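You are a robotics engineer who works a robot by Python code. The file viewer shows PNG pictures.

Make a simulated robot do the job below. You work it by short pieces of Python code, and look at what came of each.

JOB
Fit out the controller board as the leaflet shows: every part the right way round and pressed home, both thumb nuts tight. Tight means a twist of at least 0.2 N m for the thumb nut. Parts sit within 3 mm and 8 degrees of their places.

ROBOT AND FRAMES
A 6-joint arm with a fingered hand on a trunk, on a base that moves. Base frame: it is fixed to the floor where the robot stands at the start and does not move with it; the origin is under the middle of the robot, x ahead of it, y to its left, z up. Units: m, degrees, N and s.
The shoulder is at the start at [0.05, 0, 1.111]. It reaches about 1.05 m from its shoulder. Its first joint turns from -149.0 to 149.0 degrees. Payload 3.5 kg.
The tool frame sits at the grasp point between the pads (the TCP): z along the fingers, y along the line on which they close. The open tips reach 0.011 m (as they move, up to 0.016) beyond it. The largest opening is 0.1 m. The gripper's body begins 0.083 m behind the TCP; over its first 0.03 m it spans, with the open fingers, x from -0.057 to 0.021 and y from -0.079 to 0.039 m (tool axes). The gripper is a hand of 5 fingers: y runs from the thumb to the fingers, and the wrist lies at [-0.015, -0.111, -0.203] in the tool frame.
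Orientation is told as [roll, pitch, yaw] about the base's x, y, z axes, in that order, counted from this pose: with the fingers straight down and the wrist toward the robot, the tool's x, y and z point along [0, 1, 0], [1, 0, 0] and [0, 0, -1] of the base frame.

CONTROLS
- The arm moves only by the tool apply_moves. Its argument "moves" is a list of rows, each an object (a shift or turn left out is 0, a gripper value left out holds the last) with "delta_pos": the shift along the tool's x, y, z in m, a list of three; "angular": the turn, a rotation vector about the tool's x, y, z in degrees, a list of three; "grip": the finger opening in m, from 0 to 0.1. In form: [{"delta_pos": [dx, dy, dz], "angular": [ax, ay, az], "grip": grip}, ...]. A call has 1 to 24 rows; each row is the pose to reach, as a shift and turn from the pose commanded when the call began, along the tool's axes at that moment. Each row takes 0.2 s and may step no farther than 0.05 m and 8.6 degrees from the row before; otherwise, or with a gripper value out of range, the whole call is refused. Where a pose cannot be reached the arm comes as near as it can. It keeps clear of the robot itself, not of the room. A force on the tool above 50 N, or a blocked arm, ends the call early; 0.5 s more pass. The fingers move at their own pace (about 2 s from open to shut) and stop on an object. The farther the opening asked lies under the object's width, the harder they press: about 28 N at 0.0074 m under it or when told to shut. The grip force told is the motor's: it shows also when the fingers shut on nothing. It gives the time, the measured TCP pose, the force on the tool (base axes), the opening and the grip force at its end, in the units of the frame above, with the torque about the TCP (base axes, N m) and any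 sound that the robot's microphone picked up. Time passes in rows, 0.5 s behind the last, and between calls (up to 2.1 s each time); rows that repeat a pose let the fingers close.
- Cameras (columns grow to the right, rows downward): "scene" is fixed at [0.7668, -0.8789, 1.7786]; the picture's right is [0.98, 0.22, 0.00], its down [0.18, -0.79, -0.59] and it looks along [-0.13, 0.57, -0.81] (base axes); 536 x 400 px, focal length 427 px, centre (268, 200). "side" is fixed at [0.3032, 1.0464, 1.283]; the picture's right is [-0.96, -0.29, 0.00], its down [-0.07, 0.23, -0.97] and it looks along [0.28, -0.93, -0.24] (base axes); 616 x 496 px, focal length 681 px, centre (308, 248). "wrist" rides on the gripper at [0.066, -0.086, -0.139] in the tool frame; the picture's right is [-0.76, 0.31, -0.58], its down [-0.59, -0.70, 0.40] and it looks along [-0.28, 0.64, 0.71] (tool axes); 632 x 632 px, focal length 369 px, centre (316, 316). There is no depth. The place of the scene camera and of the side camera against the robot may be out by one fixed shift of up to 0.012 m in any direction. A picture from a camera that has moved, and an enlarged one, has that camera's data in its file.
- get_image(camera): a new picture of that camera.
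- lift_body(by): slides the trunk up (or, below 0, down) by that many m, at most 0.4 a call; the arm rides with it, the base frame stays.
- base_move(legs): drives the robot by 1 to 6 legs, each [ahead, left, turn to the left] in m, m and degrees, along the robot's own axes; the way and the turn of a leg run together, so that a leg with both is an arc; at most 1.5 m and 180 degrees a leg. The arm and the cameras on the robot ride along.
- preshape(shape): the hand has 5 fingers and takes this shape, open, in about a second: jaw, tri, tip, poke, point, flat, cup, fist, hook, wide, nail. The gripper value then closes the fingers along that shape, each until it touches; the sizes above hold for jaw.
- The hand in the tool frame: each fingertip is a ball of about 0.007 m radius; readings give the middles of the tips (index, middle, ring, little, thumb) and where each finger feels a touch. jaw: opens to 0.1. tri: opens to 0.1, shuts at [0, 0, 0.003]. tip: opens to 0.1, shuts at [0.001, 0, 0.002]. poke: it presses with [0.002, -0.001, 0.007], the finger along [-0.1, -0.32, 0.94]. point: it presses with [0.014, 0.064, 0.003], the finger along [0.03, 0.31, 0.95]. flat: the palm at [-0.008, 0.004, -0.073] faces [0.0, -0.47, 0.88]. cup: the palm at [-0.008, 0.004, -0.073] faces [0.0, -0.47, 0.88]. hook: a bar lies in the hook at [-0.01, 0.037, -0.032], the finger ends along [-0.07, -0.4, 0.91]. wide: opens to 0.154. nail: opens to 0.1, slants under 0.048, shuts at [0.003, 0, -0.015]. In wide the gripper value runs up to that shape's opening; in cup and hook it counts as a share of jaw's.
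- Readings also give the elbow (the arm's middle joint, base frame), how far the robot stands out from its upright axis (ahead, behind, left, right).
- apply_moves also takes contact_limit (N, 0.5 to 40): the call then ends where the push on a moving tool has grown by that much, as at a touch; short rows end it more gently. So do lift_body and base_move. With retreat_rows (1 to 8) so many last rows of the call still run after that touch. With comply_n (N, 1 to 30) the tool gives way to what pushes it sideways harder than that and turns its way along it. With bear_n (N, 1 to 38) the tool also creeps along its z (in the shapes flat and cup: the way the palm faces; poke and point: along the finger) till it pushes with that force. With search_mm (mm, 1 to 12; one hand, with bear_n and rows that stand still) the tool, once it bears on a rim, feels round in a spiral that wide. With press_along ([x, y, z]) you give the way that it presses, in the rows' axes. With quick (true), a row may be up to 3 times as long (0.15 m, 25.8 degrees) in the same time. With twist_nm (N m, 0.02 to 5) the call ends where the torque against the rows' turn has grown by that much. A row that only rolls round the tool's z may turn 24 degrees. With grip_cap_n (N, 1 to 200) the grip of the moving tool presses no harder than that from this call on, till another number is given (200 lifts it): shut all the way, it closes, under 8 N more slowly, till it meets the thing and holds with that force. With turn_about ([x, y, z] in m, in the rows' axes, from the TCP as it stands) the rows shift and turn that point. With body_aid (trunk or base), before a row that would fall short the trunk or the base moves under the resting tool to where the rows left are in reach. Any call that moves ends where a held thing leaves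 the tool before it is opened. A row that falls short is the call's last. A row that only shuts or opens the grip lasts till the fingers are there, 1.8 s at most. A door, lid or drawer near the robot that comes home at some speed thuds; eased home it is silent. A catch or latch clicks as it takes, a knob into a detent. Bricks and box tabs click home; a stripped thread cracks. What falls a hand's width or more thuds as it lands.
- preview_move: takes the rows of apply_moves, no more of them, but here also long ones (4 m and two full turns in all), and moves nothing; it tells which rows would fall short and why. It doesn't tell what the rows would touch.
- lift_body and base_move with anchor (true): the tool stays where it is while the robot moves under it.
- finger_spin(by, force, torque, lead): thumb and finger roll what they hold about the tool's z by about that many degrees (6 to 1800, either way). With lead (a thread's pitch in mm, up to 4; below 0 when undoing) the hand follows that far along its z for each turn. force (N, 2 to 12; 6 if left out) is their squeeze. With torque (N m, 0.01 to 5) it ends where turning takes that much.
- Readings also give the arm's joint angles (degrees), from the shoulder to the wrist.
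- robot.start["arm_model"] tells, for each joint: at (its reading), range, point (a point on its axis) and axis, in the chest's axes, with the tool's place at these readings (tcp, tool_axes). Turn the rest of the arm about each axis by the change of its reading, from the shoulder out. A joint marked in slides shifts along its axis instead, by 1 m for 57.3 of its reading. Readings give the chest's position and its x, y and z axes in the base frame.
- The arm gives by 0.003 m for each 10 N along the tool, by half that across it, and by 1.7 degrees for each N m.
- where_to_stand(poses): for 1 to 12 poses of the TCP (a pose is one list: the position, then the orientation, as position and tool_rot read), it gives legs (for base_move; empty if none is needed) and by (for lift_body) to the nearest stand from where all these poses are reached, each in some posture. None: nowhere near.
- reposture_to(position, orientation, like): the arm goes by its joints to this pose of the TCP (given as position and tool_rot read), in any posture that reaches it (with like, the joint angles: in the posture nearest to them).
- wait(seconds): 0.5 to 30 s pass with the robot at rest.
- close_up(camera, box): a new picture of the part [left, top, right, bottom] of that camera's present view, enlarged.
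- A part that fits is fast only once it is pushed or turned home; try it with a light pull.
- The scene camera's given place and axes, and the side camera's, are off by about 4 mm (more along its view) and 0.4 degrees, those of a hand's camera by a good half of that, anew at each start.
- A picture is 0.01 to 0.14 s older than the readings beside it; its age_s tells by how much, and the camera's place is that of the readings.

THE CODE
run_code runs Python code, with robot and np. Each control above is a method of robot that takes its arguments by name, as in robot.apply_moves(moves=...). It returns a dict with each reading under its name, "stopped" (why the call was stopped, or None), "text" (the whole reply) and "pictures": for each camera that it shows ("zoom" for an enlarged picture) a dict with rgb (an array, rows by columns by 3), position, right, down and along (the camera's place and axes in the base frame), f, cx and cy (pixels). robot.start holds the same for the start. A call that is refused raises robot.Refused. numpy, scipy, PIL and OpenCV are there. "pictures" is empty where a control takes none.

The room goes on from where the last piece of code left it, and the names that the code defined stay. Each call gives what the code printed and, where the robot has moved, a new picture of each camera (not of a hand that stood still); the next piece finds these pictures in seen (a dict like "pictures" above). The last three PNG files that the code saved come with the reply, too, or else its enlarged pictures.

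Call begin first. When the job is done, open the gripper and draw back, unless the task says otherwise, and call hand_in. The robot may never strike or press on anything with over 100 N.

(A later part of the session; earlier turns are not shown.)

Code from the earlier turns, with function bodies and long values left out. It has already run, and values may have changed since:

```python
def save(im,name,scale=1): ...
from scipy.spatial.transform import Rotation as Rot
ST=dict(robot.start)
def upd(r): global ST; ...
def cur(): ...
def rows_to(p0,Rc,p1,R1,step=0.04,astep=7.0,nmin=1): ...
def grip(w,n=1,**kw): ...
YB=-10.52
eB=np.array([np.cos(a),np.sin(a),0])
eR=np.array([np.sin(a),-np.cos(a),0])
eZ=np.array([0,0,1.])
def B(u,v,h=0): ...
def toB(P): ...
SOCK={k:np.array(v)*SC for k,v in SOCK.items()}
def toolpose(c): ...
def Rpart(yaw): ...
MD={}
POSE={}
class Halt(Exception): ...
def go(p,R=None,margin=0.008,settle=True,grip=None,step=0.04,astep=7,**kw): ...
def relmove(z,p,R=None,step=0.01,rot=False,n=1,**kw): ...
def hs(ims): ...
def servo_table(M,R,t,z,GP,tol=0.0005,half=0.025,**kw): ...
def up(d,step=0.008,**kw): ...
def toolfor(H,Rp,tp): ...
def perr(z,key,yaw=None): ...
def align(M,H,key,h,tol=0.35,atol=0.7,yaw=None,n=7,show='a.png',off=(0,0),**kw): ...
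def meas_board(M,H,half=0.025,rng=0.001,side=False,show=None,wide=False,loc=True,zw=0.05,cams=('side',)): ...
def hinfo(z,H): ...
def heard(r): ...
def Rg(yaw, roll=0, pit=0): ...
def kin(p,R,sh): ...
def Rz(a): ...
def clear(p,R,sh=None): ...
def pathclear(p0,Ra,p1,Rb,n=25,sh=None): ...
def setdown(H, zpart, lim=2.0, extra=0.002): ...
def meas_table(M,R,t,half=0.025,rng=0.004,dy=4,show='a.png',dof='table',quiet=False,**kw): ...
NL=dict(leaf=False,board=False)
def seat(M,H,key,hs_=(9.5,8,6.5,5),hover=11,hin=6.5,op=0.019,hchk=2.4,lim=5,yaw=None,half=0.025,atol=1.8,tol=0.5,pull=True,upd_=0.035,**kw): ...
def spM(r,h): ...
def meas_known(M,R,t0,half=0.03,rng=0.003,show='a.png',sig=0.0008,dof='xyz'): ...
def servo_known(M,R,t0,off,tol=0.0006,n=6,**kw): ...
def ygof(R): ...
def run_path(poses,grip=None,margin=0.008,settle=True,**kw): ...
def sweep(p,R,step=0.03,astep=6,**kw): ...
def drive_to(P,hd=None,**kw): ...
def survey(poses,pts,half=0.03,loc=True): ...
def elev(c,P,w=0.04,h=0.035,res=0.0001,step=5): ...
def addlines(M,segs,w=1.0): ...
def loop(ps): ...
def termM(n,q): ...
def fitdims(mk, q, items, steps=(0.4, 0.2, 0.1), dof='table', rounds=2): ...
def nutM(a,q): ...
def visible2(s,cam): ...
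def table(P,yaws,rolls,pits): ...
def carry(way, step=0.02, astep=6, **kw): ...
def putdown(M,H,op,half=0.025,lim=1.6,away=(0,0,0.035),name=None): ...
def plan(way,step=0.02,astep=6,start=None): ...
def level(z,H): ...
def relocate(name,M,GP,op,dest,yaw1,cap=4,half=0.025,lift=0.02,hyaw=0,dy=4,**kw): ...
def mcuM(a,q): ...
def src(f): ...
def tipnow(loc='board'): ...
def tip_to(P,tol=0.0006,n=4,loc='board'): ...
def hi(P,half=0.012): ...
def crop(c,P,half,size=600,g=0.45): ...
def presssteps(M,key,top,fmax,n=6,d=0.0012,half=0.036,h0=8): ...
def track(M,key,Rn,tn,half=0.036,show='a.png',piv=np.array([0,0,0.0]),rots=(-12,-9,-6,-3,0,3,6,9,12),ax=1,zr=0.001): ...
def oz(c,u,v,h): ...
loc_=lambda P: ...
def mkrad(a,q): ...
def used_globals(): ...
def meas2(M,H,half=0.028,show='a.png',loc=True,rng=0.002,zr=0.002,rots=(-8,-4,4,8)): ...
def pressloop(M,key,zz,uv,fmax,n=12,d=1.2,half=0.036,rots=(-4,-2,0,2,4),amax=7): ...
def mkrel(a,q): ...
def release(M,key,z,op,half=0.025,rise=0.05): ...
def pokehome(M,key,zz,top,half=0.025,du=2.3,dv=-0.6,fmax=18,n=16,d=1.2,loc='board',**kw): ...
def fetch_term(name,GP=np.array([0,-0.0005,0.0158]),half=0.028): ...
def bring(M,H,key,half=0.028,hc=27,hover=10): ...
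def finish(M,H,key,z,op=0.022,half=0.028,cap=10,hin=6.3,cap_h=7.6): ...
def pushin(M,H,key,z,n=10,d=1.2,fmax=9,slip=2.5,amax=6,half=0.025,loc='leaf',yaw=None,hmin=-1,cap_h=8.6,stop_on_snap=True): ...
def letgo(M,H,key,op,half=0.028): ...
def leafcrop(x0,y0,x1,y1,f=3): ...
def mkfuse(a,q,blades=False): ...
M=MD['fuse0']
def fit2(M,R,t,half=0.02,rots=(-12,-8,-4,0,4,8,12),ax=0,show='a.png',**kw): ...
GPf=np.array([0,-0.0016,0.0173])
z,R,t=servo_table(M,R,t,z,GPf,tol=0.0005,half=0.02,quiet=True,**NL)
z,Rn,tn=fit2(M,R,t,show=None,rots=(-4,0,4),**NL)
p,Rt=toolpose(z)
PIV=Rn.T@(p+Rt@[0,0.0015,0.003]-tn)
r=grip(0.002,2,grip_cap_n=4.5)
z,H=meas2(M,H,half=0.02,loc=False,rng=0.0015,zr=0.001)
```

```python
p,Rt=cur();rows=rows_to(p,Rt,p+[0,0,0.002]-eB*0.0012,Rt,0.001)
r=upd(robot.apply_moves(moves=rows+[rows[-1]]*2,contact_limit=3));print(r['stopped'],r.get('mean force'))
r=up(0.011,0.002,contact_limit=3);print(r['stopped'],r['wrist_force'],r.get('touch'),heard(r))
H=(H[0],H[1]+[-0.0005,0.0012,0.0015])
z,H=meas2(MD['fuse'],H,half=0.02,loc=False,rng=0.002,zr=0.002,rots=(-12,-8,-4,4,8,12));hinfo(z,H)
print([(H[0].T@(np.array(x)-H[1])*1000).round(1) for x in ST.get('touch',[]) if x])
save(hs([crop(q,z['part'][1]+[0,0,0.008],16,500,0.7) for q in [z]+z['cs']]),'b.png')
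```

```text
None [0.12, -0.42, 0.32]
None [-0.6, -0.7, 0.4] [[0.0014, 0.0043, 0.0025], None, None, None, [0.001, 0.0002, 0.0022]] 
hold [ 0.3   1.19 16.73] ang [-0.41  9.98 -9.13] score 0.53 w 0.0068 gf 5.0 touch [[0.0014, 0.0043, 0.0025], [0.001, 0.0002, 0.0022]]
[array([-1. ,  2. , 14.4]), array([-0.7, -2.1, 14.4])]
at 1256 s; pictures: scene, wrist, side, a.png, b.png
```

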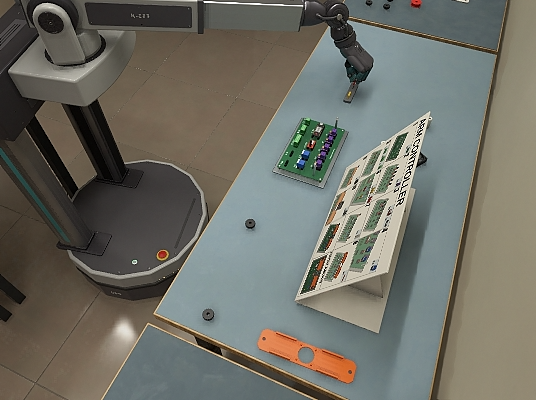

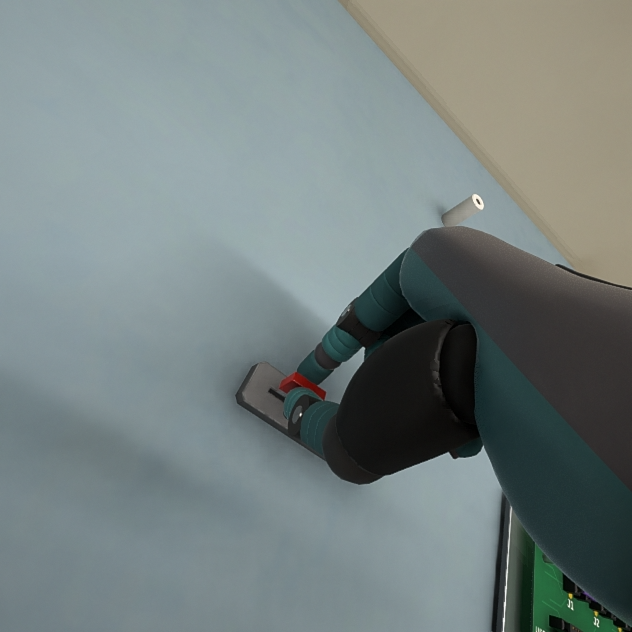

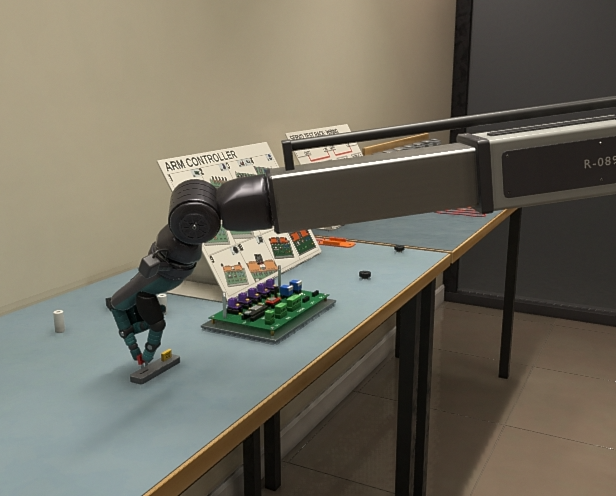

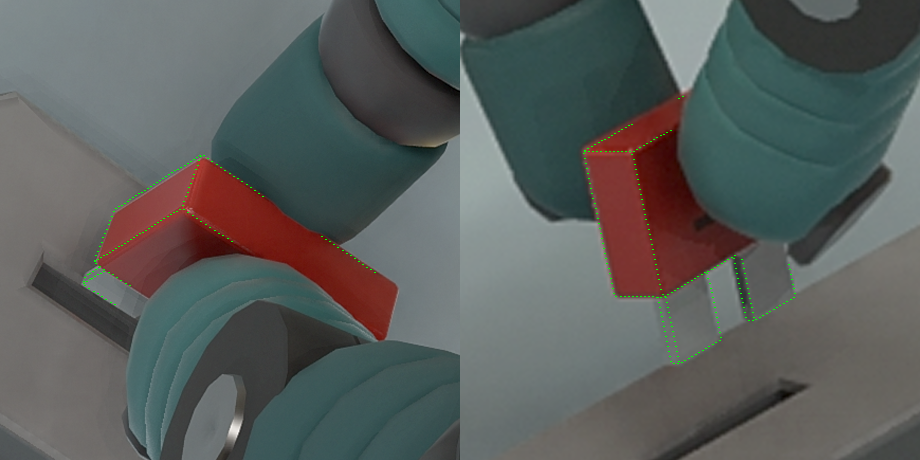

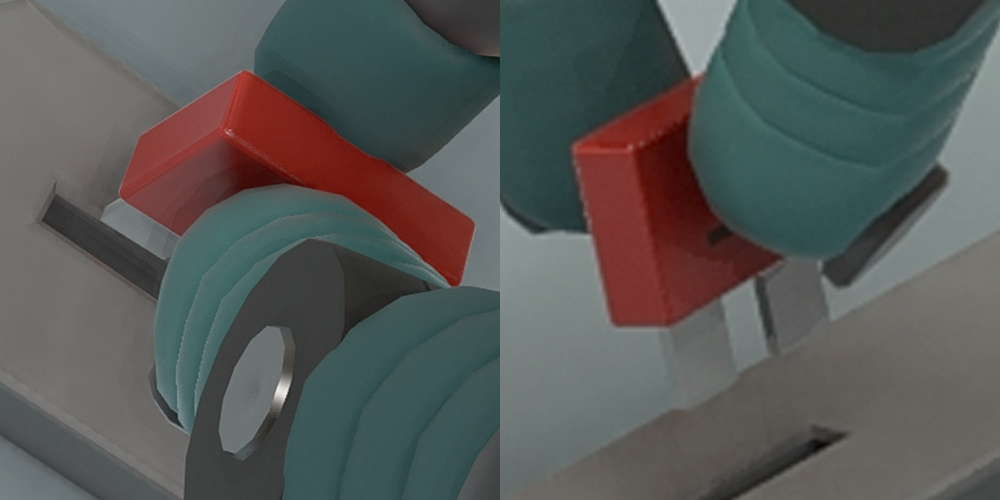

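```python
M=MD['fuse'];PIV=np.array([-0.0008,0,0.0144]);PIVZ=(H[1]+H[0]@PIV)[2]
def bringfuse(M,H,key,hc=33,half=0.02):
    p,Rt=cur();up(0.8822+hc/1000+H[1][2]-p[2],0.012)
    p,Rt=toolfor(H,Rpart(YB),B(-125,-48,hc));go(p,Rt,step=0.022,astep=3)
    z,H=meas2(M,H,half=half,loc=False,show=None);hinfo(z,H);globals()['H']=H
    if z['score']<0.38: raise Halt('poor hold')
    p,Rt=toolfor(H,Rpart(YB),B(SOCK[key][0],-46,hc));go(p,Rt,step=0.022)
    p,Rt=toolfor(H,Rpart(YB),B(*SOCK[key],17));go(p,Rt,step=0.012,contact_limit=3,margin=0.004)
    z,H=meas2(M,H,half=half,loc='leaf',show='b.png');hinfo(z,H);perr(z,key);globals()['H']=H
    if z['score']<0.38: raise Halt('poor hold')
    return align(M,H,key,11,atol=1.5,n=6,tol=0.45,half=half,side=True,loc='leaf',zw=0.005)
z,H=bringfuse(M,H,'F10')
```

```text
hold [ 0.62  1.57 15.94] ang [ -0.83  -7.63 -10.75] score 0.55 w 0.0024 gf 1.8 touch [[0.0014, 0.0048, 0.0035], [0.0013, -0.0008, 0.0028]]
hold [-0.09  2.68 17.66] ang [-0.12  0.04 -9.24] score 0.544 w 0.002 gf 0.6 touch [[0.0009, 0.0052, 0.0031], [0.0002, -0.0008, 0.0026]]
F10 off u,v,h [ 0.69  0.9  15.23] ang [-0.04 -0.12  1.28] score 0.544 n 27 F [-0.1, -1.6, -0.1] w 0.002 gf 0.6
F10 off u,v,h [ 0.72  0.92 15.18] ang [-0.06 -0.23  1.49] score 0.544 n 27 F [-0.1, -1.6, -0.1] w 0.002 gf 0.6
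F10 off u,v,h [ 0.12  0.14 11.69] ang [-0.11  0.9   1.84] score 0.543 n 27 F [-0.4, -0.6, 0.0] w 0.002 gf 0.5
F10 off u,v,h [ 0.77 -1.16 10.91] ang [ 0.21 -0.95 -0.57] score 0.572 n 28 F [0.3, 0.7, 0.1] w 0.002 gf 0.4
F10 off u,v,h [ 0.39  0.27 10.96] ang [ 0.25 -0.02 -0.08] score 0.545 n 26 F [-0.8, -0.8, -0.5] w 0.002 gf 0.7
at 1266 s; pictures: scene, wrist, side, b.png, a.png
```

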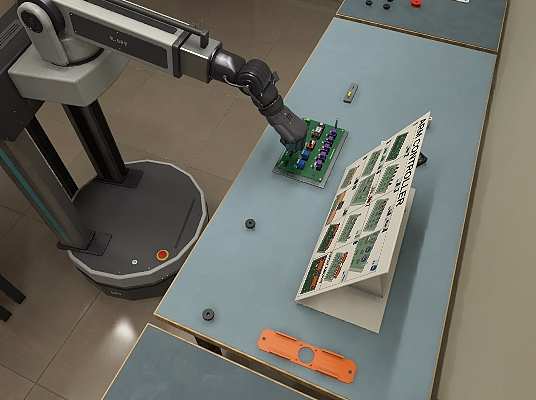

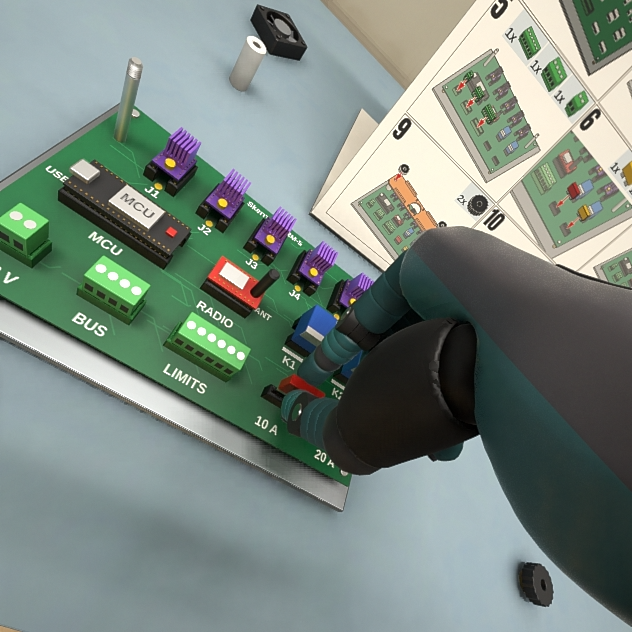

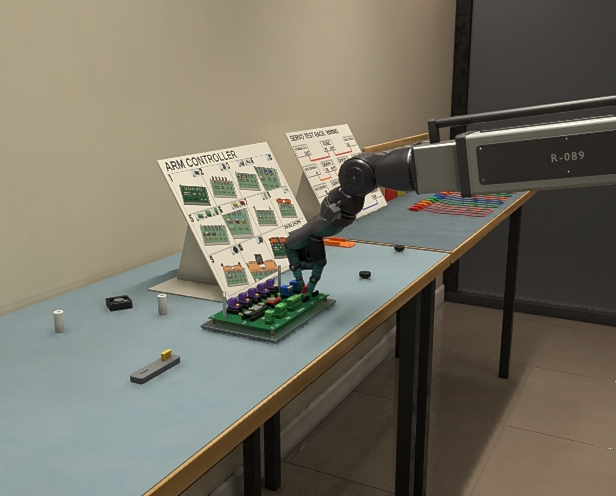

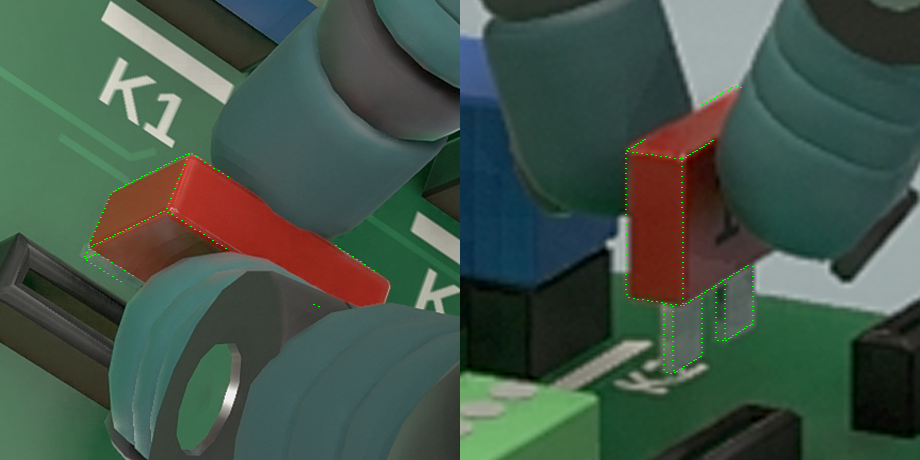

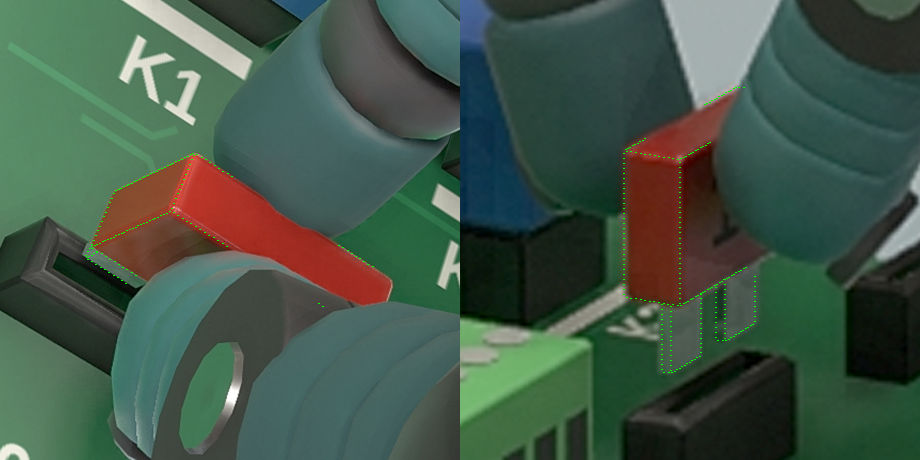

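```python
ok,z,H=pushin(M,H,'F10',z,n=9,d=1.0,fmax=2.5,amax=7,cap_h=8.4,half=0.02,hmin=4.5,slip=2.0)
```

```text
F10 off u,v,h [ 0.39  0.27 10.96] ang [ 0.25 -0.02 -0.08] score 0.545 n 26 F [-0.8, -0.8, -0.5] w 0.002 gf 0.7
   meanF [0.09, 0.33, -0.33] hold [-0.07  2.63 17.69] 
F10 off u,v,h [-0.89 -0.79 10.18] ang [ 0.38 -0.97 -0.6 ] score 0.574 n 26 F [-0.1, -0.1, 1.4] w 0.002 gf 0.6
   meanF [0.34, -0.16, 0.24] hold [ 0.16  2.77 17.62] 
F10 off u,v,h [-0.8  -0.01  9.53] ang [0.68 0.33 0.13] score 0.557 n 26 F [-0.3, 0.1, 1.4] w 0.002 gf 0.8
   meanF [0.07, 0.07, 0.43] hold [ 1.63  2.67 17.46] 
F10 off u,v,h [-0.73  0.01  9.09] ang [0.43 5.13 0.68] score 0.576 n 27 F [-1.2, 0.2, 0.7] w 0.002 gf 0.5
   meanF [0.03, 0.33, 1.22] hold [ 1.49  2.82 16.86] 
F10 off u,v,h [-0.64  0.01  8.81] ang [1.   4.64 0.95] score 0.561 n 28 F [0.0, 0.4, 1.3] w 0.002 gf 0.4
   meanF [-0.23, 0.29, 1.08] hold [ 2.36  3.28 15.31] 
F10 off u,v,h [-0.61  0.01  8.53] ang [2.99 6.44 0.72] score 0.57 n 28 F [0.6, -0.4, 1.1] w 0.002 gf 0.5
at 1270 s; pictures: scene, wrist, side, a.png
```

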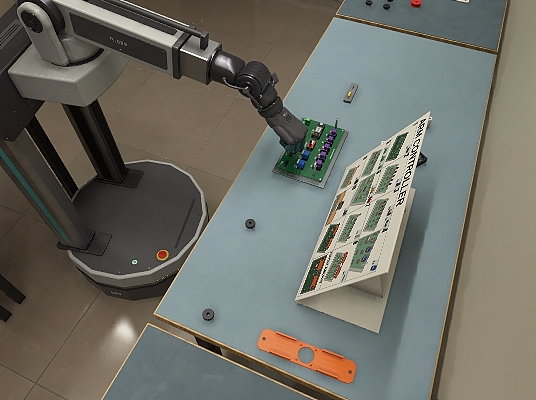

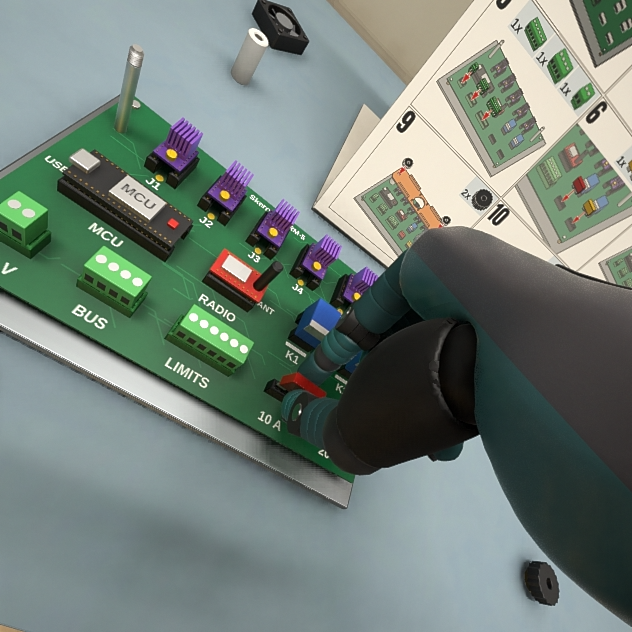

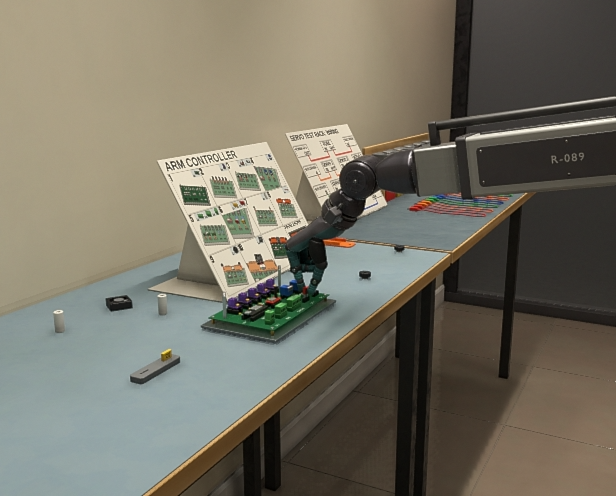

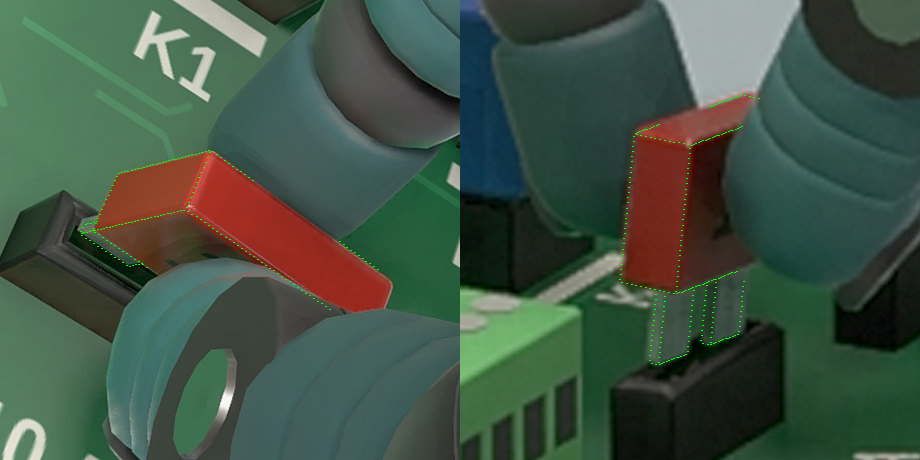

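```python
p,Rt=toolpose(z)
r=relmove(z,p+(-eR*0.9+eB*0.5+eZ*0.2)/1000,contact_limit=3,n=2);print(r.get('mean force'))
z,H=meas2(M,H,half=0.02,loc='leaf',rng=0.001,zr=0.001,show='b.png');hinfo(z,H);perr(z,'F10')
r=grip(0.0,3,grip_cap_n=8);print(r['width'],r['grasp_force'],r['fingertips'][0],r['fingertips'][4],r.get('mean force'))
z,H=meas2(M,H,half=0.02,loc='leaf',rng=0.0015,zr=0.001,rots=(-12,-8,-4,4,8,12));hinfo(z,H);perr(z,'F10')
```

```text
[0.0, -0.03, 0.86]
hold [ 1.8   3.05 14.84] ang [ 4.63 -2.67 -9.5 ] score 0.587 w 0.002 gf 0.6 touch [[0.0014, 0.0051, 0.0033], [0.0011, -0.0012, 0.0029]]
F10 off u,v,h [-0.73 -0.01  8.59] ang [2.63 4.65 1.12] score 0.587 n 28 F [-0.1, 0.1, 1.6] w 0.002 gf 0.6
0.0004 7.7 [0.0023, 0.0088, 0.0024] [0.0011, -0.0063, 0.0025] [0.41, -0.33, 0.51]
hold [ 1.54  2.91 14.71] ang [ 3.5  -2.19 -9.92] score 0.566 w 0.0004 gf 7.7 touch [[0.0009, 0.0035, 0.0029], [0.0001, -0.0009, 0.0018]]
F10 off u,v,h [-0.56  0.06  8.45] ang [2.17 3.51 0.66] score 0.566 n 28 F [-0.2, -0.6, 0.1] w 0.0004 gf 7.7
at 1272 s; pictures: scene, wrist, side, b.png, a.png
```

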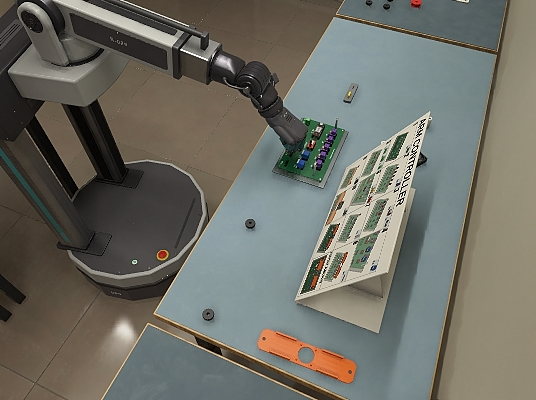

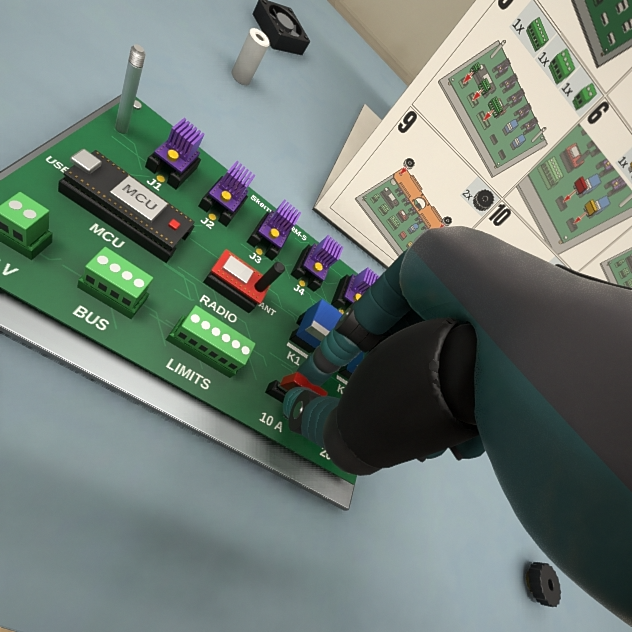

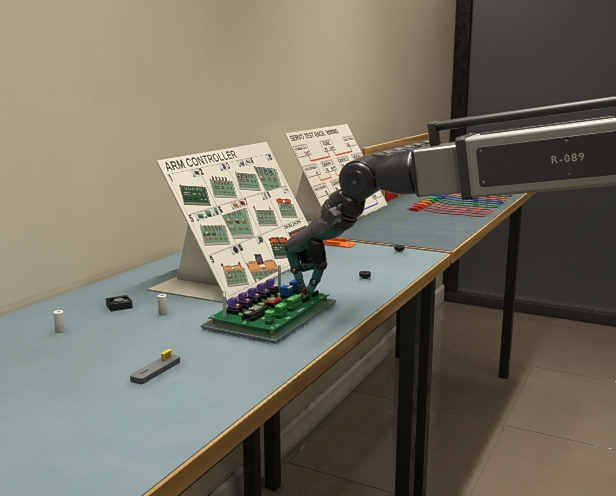

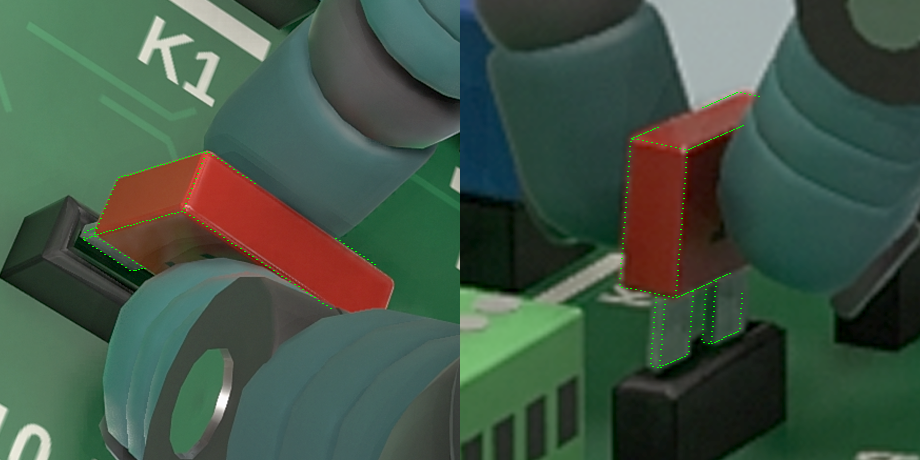

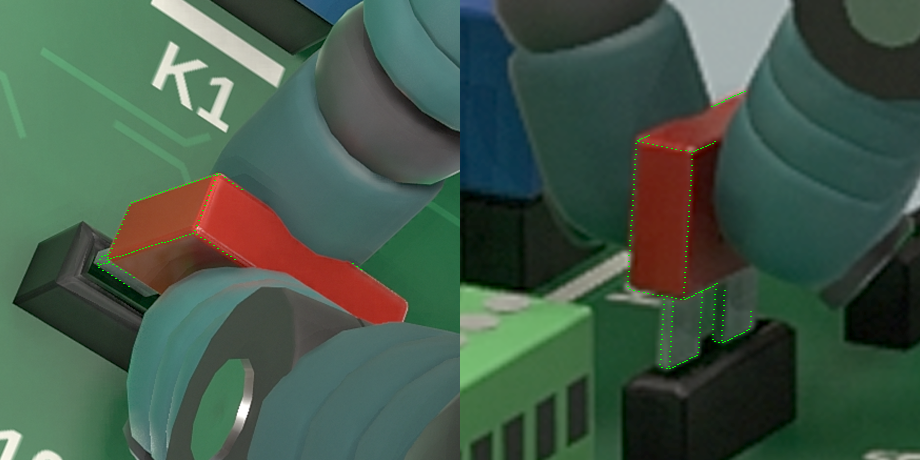

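```python
def pushcap(M,H,key,z,n=10,d=1.2,fmax=12,amax=8,half=0.02,loc='leaf',hmin=-1,tcpmin=-1,stop_on_snap=True):
    b,an=perr(z,key);snap=False
    for i in range(n):
        p,Rt=toolpose(z);Rn,tn=z['part'];hp=H[1][2]*1000-3
        e=-0.6*(b[:2]+hp*np.radians([an[1],-an[0]]))
        r=relmove(z,p+(eR*e[0]+eB*e[1]-eZ*d)/1000,contact_limit=6,step=0.0015,n=2)
        z,H=meas_board(M,H,half=half,side=True,loc=loc,zw=0.003,rng=0.001,wide=True,show='a.png')
        globals()['PIVZ']=(H[1]+H[0]@PIV)[2]
        print('   meanF',r.get('mean force'),'hold',(H[1]*1000).round(2),heard(r));b,an=perr(z,key)
        if heard(r):
            snap=True
            if stop_on_snap: break
        if r['stopped'] or r['mean force'][2]>fmax or abs(an).max()>amax or b[2]<hmin or toB(toolpose(z)[0])[2]<tcpmin: break
    return snap,z,H
PIV=np.array([0,0,0.012]);PIVZ=(H[1]+H[0]@PIV)[2]
grip(0.0,2,grip_cap_n=12)
z,H=meas2(M,H,half=0.02,loc='leaf',rng=0.001,zr=0.001);hinfo(z,H)
ok,z,H=pushcap(M,H,'F10',z,n=12,d=1.1,tcpmin=15.3);print(ok)
```

```text
hold [ 1.62  2.94 14.46] ang [  4.5    1.17 -10.4 ] score 0.533 w 0.0046 gf 11.9 touch [[0.0013, 0.0046, 0.0019], [0.0005, 0.0002, 0.0026]]
F10 off u,v,h [-0.58 -0.02  8.73] ang [-1.17  4.5   0.07] score 0.533 n 28 F [0.0, 0.6, 1.0] w 0.0046 gf 11.9
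   meanF [-0.04, -0.08, 1.18] hold [ 0.99  2.84 14.16] 
F10 off u,v,h [-0.63  0.08  8.64] ang [-1.78  2.32  1.4 ] score 0.515 n 28 F [-0.1, -0.2, 1.6] w 0.0048 gf 11.6
   meanF [0.28, 0.12, 2.63] hold [ 1.38  2.93 13.98] 
F10 off u,v,h [-0.45 -0.    7.94] ang [-1.8   3.74  1.19] score 0.517 n 28 F [0.6, -0.2, 2.7] w 0.0048 gf 12.7
   meanF [0.57, 0.02, 2.66] hold [ 1.4   2.96 14.04] 
F10 off u,v,h [-0.47  0.02  7.83] ang [-1.52  3.41  0.54] score 0.524 n 28 F [1.1, -0.6, 2.3] w 0.0048 gf 11.8
   meanF [0.51, -0.43, 3.51] hold [ 1.07  2.95 14.1 ] 
F10 off u,v,h [-0.6   0.1   7.38] ang [-3.31  2.69  0.76] score 0.53 n 28 F [0.0, -1.2, 4.0] w 0.0006 gf 12.1
   meanF [1.05, -1.69, 6.94] hold [ 1.73  3.55 13.84] 
F10 off u,v,h [-0.62  0.63  7.27] ang [-2.71  3.4   5.79] score 0.492 n 28 F [1.0, -1.1, 6.0] w 0.0007 gf 12.0
   meanF [1.6, -1.79, 7.25] hold [ 2.34  3.6  13.96] 
F10 off u,v,h [-0.91  0.43  7.  ] ang [-1.05  5.49  3.79] score 0.507 n 28 F [1.7, -2.4, 6.9] w 0.0007 gf 11.6
   meanF [1.7, -2.14, 8.45] hold [ 2.52  3.43 13.5 ] 
F10 off u,v,h [-0.55  0.14  7.01] ang [-0.41  5.63  1.87] score 0.534 n 29 F [0.5, -2.9, 7.8] w 0.0007 gf 12.0
   meanF [3.07, -4.67, 11.32] hold [ 2.15  3.86 13.09] 
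F10 off u,v,h [-0.57  0.14  7.02] ang [1.09 5.74 1.29] score 0.548 n 29 F [2.4, -4.7, 11.0] w 0.0008 gf 11.8
   meanF [2.13, -4.64, 13.36] hold [ 2.38  4.17 12.84] 
F10 off u,v,h [-0.49  0.22  6.61] ang [2.59 7.57 2.07] score 0.541 n 29 F [2.5, -4.9, 13.3] w 0.0008 gf 12.1
False
at 1280 s; pictures: scene, wrist, side, a.png
```

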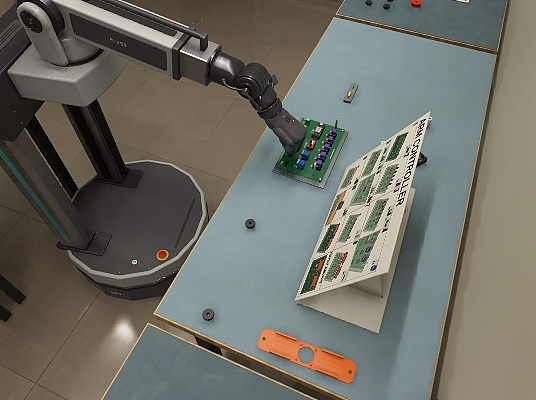

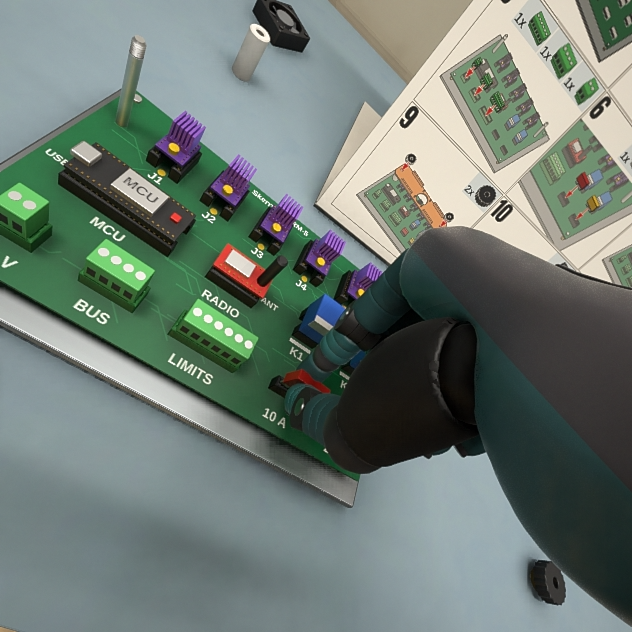

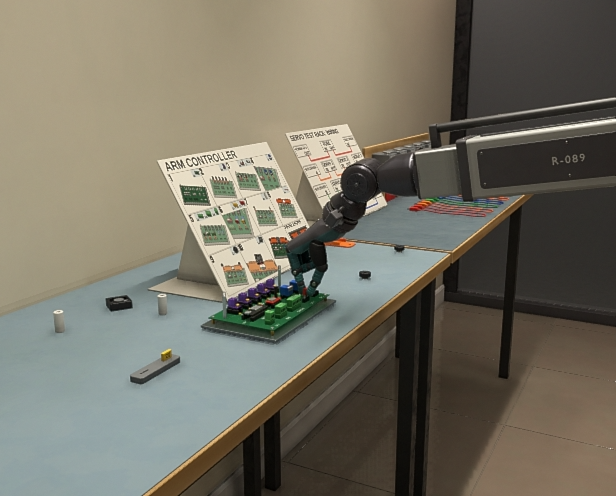

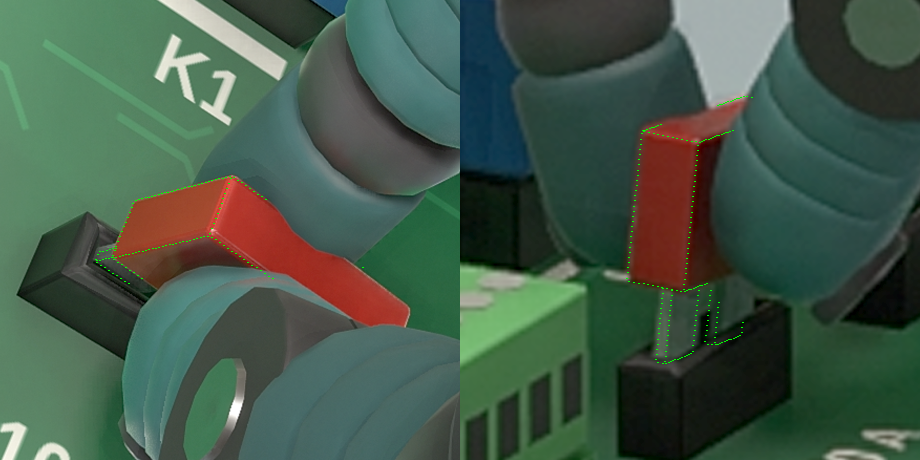

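```python
p,Rt=toolpose(z)
r=relmove(z,p+(eR*0.8+eB*0.6+eZ*9)/1000,step=0.002,n=2);print(r.get('mean force'),heard(r))
z,H=meas2(M,H,half=0.02,loc='leaf',rng=0.001,zr=0.001,show='b.png');hinfo(z,H);perr(z,'F10')
z,H=align(M,H,'F10',12.5,atol=1.2,n=3,tol=1.0,half=0.02,side=True,loc='leaf',zw=0.005)
z,H=align(M,H,'F10',10.6,atol=1.2,n=8,tol=0.3,half=0.02,side=True,loc='leaf',zw=0.005,off=(0.1,0))
```

```text
[0.17, 0.09, 0.06] 
hold [ 2.24  3.54 14.53] ang [  4.76   0.54 -11.33] score 0.499 w 0.0003 gf 12.2 touch [[0.0016, 0.0051, 0.0012], [0.0026, 0.0001, 0.0023]]
F10 off u,v,h [-1.79 -0.32  9.5 ] ang [-0.5   4.76 -0.83] score 0.499 n 28 F [0.2, 1.0, -0.6] w 0.0003 gf 12.2
F10 off u,v,h [-1.56 -0.83  9.75] ang [-0.91  3.65 -4.09] score 0.531 n 28 F [0.2, 1.0, -0.6] w 0.0003 gf 12.2
F10 off u,v,h [ 0.55  0.57 12.28] ang [-1.38 -0.7  -0.21] score 0.488 n 25 F [0.0, 0.3, -0.9] w 0.001 gf 12.1
F10 off u,v,h [ 0.01 -0.39 12.41] ang [ 0.02 -0.31  1.11] score 0.481 n 26 F [-1.1, -0.6, 0.0] w 0.001 gf 11.8
F10 off u,v,h [ 0.02 -0.41 12.38] ang [-0.22 -0.29  1.25] score 0.482 n 26 F [-1.1, -0.6, 0.0] w 0.001 gf 11.8
F10 off u,v,h [ 0.42  0.44 10.99] ang [0.27 0.99 0.72] score 0.515 n 28 F [0.1, 0.3, 0.1] w 0.001 gf 12.2
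F10 off u,v,h [ 0.05 -0.42 10.22] ang [0.19 1.   0.09] score 0.532 n 28 F [0.2, -0.3, 0.1] w 0.001 gf 11.7
F10 off u,v,h [ 0.27  0.51 10.5 ] ang [0.24 1.04 0.41] score 0.524 n 28 F [-0.3, 0.1, 0.4] w 0.001 gf 11.6
F10 off u,v,h [ 0.08 -0.16 10.93] ang [ 0.34  0.17 -0.29] score 0.536 n 28 F [0.2, -0.3, 0.3] w 0.001 gf 12.8
at 1286 s; pictures: scene, wrist, side, b.png, a.png
```

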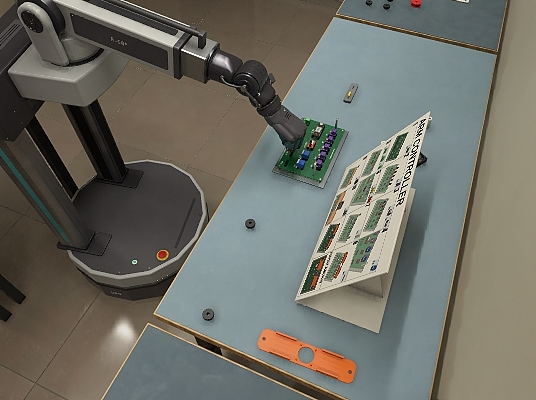

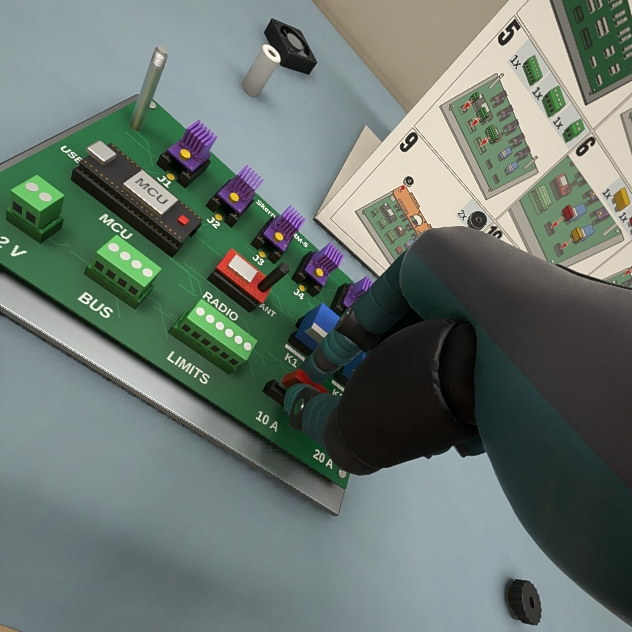

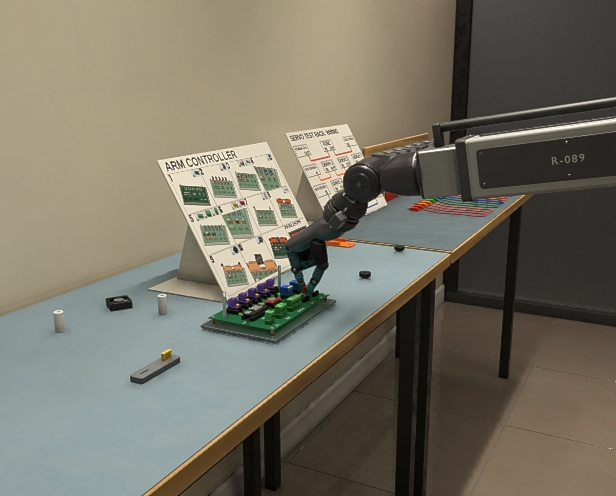

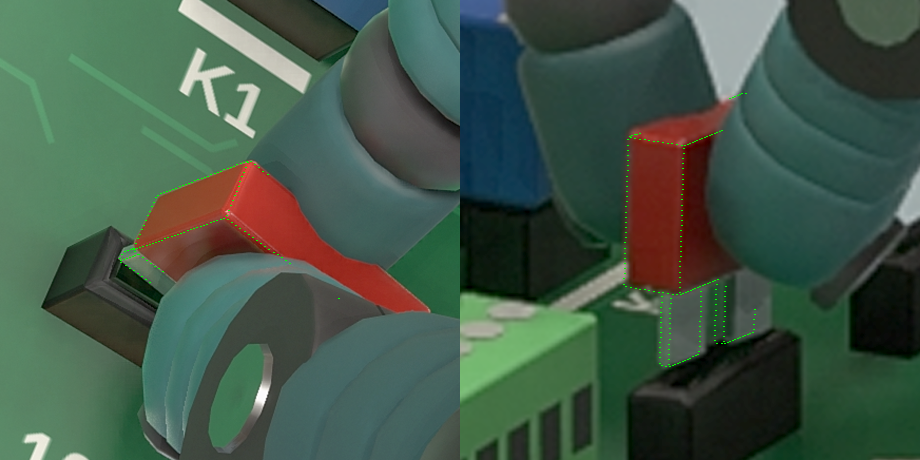

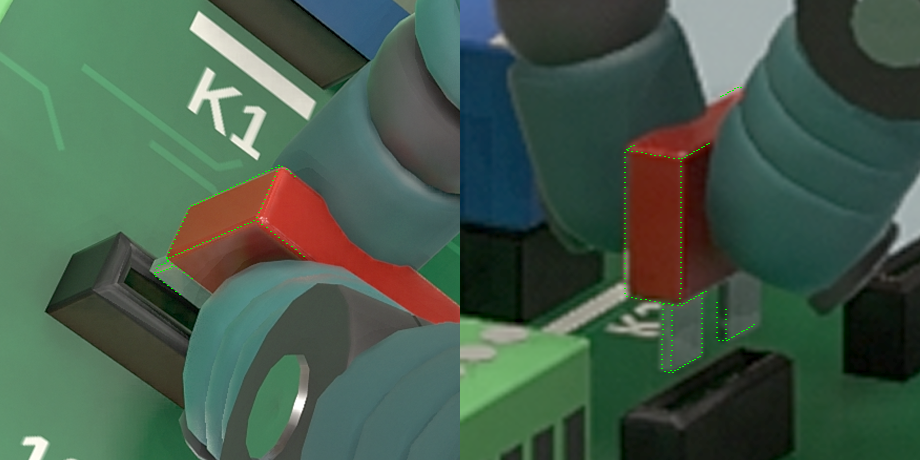

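```python
for i in range(6):
    b,an=perr(z,'F10');p,Rt=toolpose(z)
    if b[2]<9.3 and abs(b[0])>0.35: print('off along the slot');break
    if b[2]<7.8: break
    r=relmove(z,p+(-eR*b[0]*0.5-eB*b[1]*0.5-eZ*1.3)/1000,contact_limit=4,step=0.0015,n=2);print(r.get('mean force'))
    z,H=meas_board(M,H,half=0.02,side=True,loc='leaf',zw=0.003,rng=0.001,wide=True,show='a.png')
```

```text
F10 off u,v,h [ 0.08 -0.16 10.93] ang [ 0.34  0.17 -0.29] score 0.536 n 28 F [0.2, -0.3, 0.3] w 0.001 gf 12.8
[0.97, -0.05, 0.1]
F10 off u,v,h [-0.74 -0.03  9.74] ang [ 2.07  0.72 -0.05] score 0.545 n 28 F [0.5, 0.8, 1.6] w 0.0011 gf 12.0
[0.5, 0.48, 1.89]
F10 off u,v,h [-0.49  0.    8.18] ang [ 0.91  2.05 -0.01] score 0.558 n 28 F [0.4, 0.0, 1.9] w 0.0011 gf 11.7
off along the slot
at 1288 s; pictures: scene, wrist, side, a.png
```

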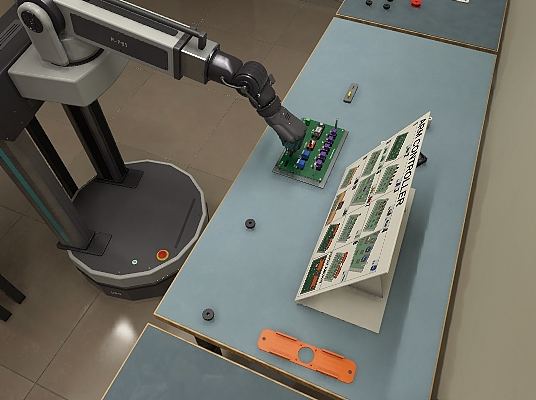

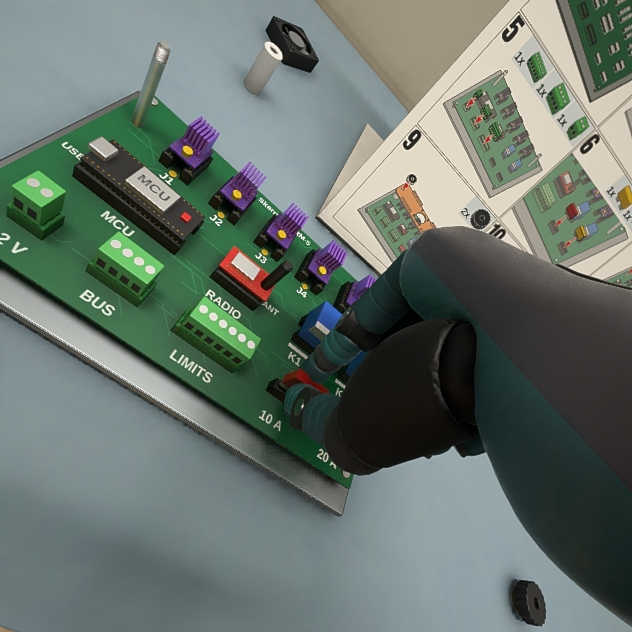

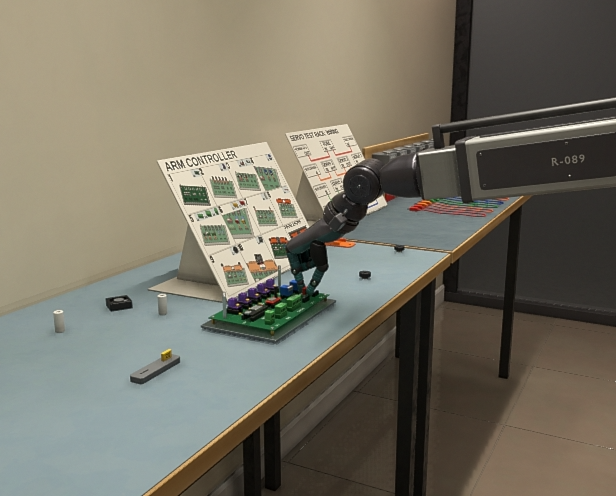

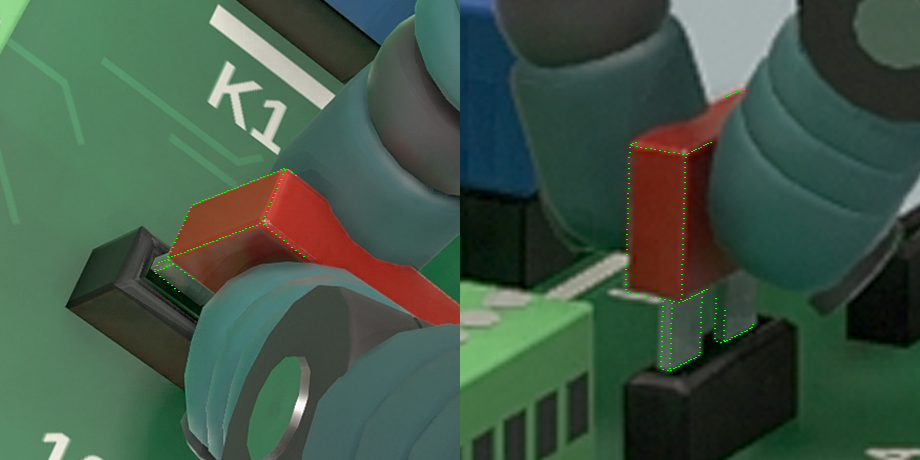

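```python
for i in range(4):
    b,an=perr(z,'F10');p,Rt=toolpose(z)
    if abs(b[0])<0.2: break
    Rw=Rot.from_rotvec(-eB*np.radians(np.clip(an[1]+1.0,-3,3))).as_matrix()
    r=relmove(z,p+(-eR*b[0]*1.0)/1000,Rw@Rt,rot=True,contact_limit=4,step=0.0015,n=2);print(r.get('mean force'))
    z,H=meas_board(M,H,half=0.02,side=True,loc='leaf',zw=0.003,rng=0.001,wide=True,show='a.png')
perr(z,'F10')
```

```text
F10 off u,v,h [-0.49  0.    8.18] ang [ 0.91  2.05 -0.01] score 0.558 n 28 F [0.4, 0.0, 1.9] w 0.0011 gf 11.7
[1.4, 0.62, 0.13]
F10 off u,v,h [-0.23  0.08  8.46] ang [1.92 1.32 0.14] score 0.555 n 28 F [1.3, 1.0, 0.6] w 0.001 gf 12.4
[0.12, 0.62, 0.05]
F10 off u,v,h [ 0.63 -0.07  8.71] ang [-0.96 -1.77  0.04] score 0.525 n 28 F [-0.7, 1.4, 0.8] w 0.001 gf 12.6
[1.08, 0.43, 0.27]
F10 off u,v,h [0.73 0.07 9.04] ang [ 0.52 -2.96  1.61] score 0.495 n 28 F [1.5, 0.1, 0.7] w 0.0015 gf 12.2
[1.11, -0.15, 0.35]
F10 off u,v,h [1.21 0.07 8.8 ] ang [ 0.81 -2.1   0.68] score 0.507 n 28 F [1.6, -1.2, 0.1] w 0.0015 gf 11.7
at 1291 s; pictures: scene, wrist, side, a.png
```

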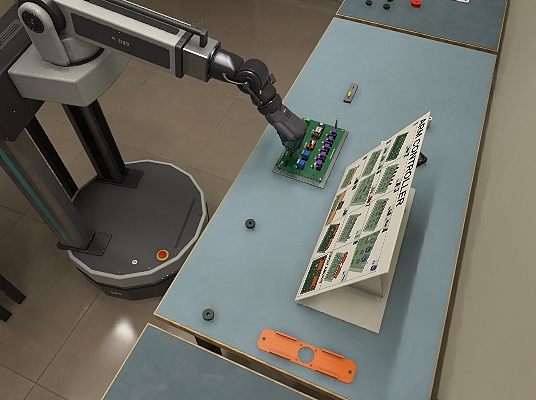

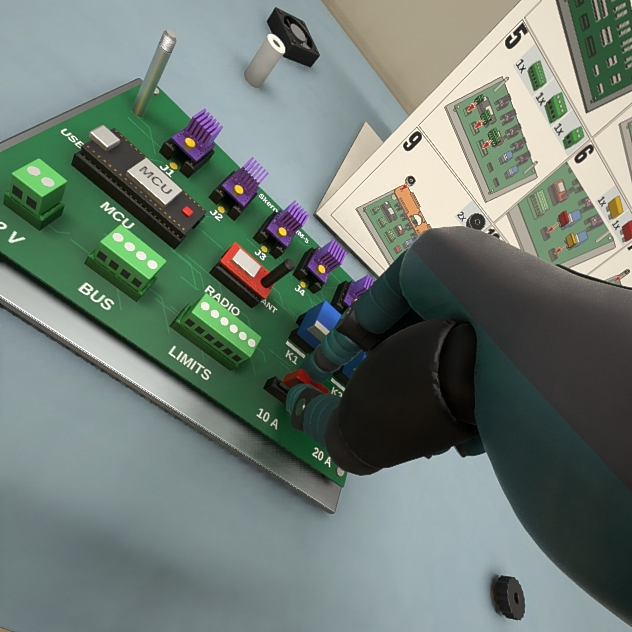

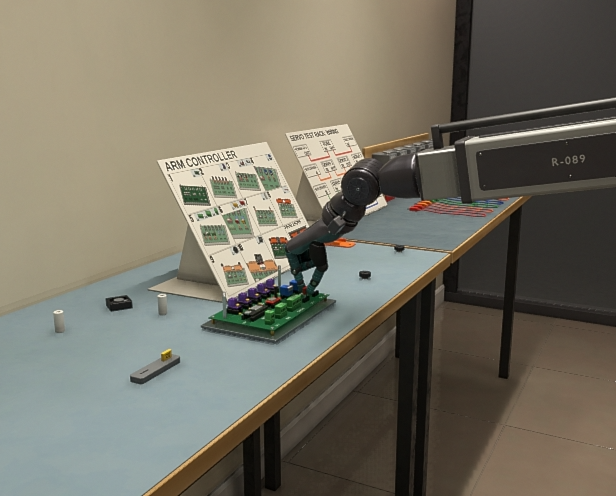

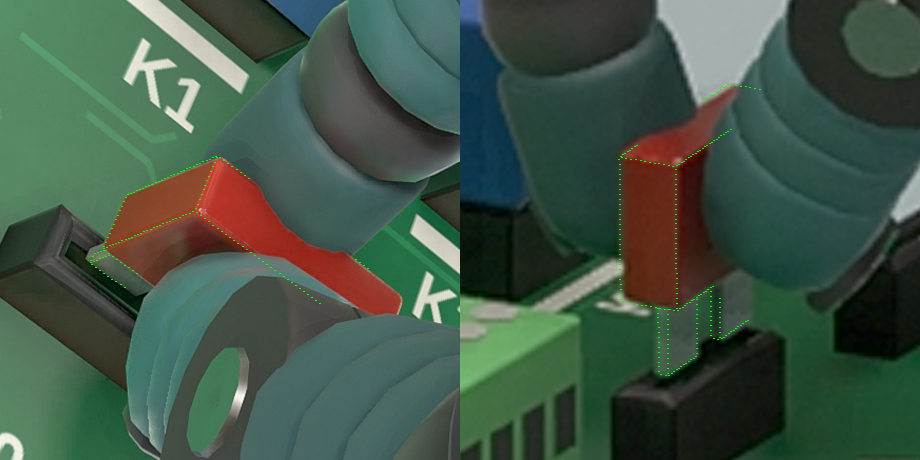

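```python
for i in range(8):
    b,an=perr(z,'F10');p,Rt=toolpose(z)
    if b[2]<7.2: break
    if abs(b[0])<0.3: e=-0.5*b[0];d=1.2
    else: e=-0.55*b[0];d=0.35 if b[2]>8.3 else -0.5
    F=np.array(ST['mean force'])
    r=relmove(z,p+(eR*e+eB*0.2*(F@eB)-eZ*d)/1000,contact_limit=5,step=0.0015,n=2);print(r.get('mean force'))
    z,H=meas_board(M,H,half=0.02,side=True,loc='leaf',zw=0.003,rng=0.001,wide=True,show='a.png')
    if r['mean force'][2]>6: break
perr(z,'F10')
```

```text
F10 off u,v,h [1.21 0.07 8.8 ] ang [ 0.81 -2.1   0.68] score 0.507 n 28 F [1.6, -1.2, 0.1] w 0.0015 gf 11.7
[0.35, -0.37, 1.38]
F10 off u,v,h [1.09 0.12 8.43] ang [-0.72 -3.02  2.24] score 0.481 n 27 F [0.8, 0.0, 2.3] w 0.0015 gf 11.7
[0.22, -1.21, 1.34]
F10 off u,v,h [0.38 0.19 8.13] ang [-0.09 -5.67  2.01] score 0.476 n 27 F [-0.2, -1.0, 1.0] w 0.0016 gf 11.9
[0.36, -1.65, 0.78]
F10 off u,v,h [0.27 0.07 8.51] ang [-0.68 -7.58  1.29] score 0.49 n 26 F [0.1, -2.1, 0.3] w 0.0016 gf 11.7
[0.68, -0.89, 2.69]
F10 off u,v,h [-0.04  0.35  7.8 ] ang [ 0.09 -6.21  2.9 ] score 0.504 n 26 F [0.5, -1.5, 2.2] w 0.0016 gf 12.1
[-0.2, -0.77, 3.76]
F10 off u,v,h [-0.01  0.27  7.57] ang [-1.65 -5.11  2.15] score 0.49 n 27 F [-0.4, 0.1, 3.3] w 0.0016 gf 11.6
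[-0.31, -1.73, 5.47]
F10 off u,v,h [-0.03  0.09  7.43] ang [-1.73 -7.07  0.82] score 0.515 n 26 F [-1.5, -0.7, 4.9] w 0.0017 gf 12.0
[0.49, 0.18, 6.7]
F10 off u,v,h [-0.07 -0.02  6.53] ang [-3.13 -5.53  1.08] score 0.486 n 28 F [0.4, -0.2, 7.0] w 0.0021 gf 11.7
at 1297 s; pictures: scene, wrist, side, a.png
```

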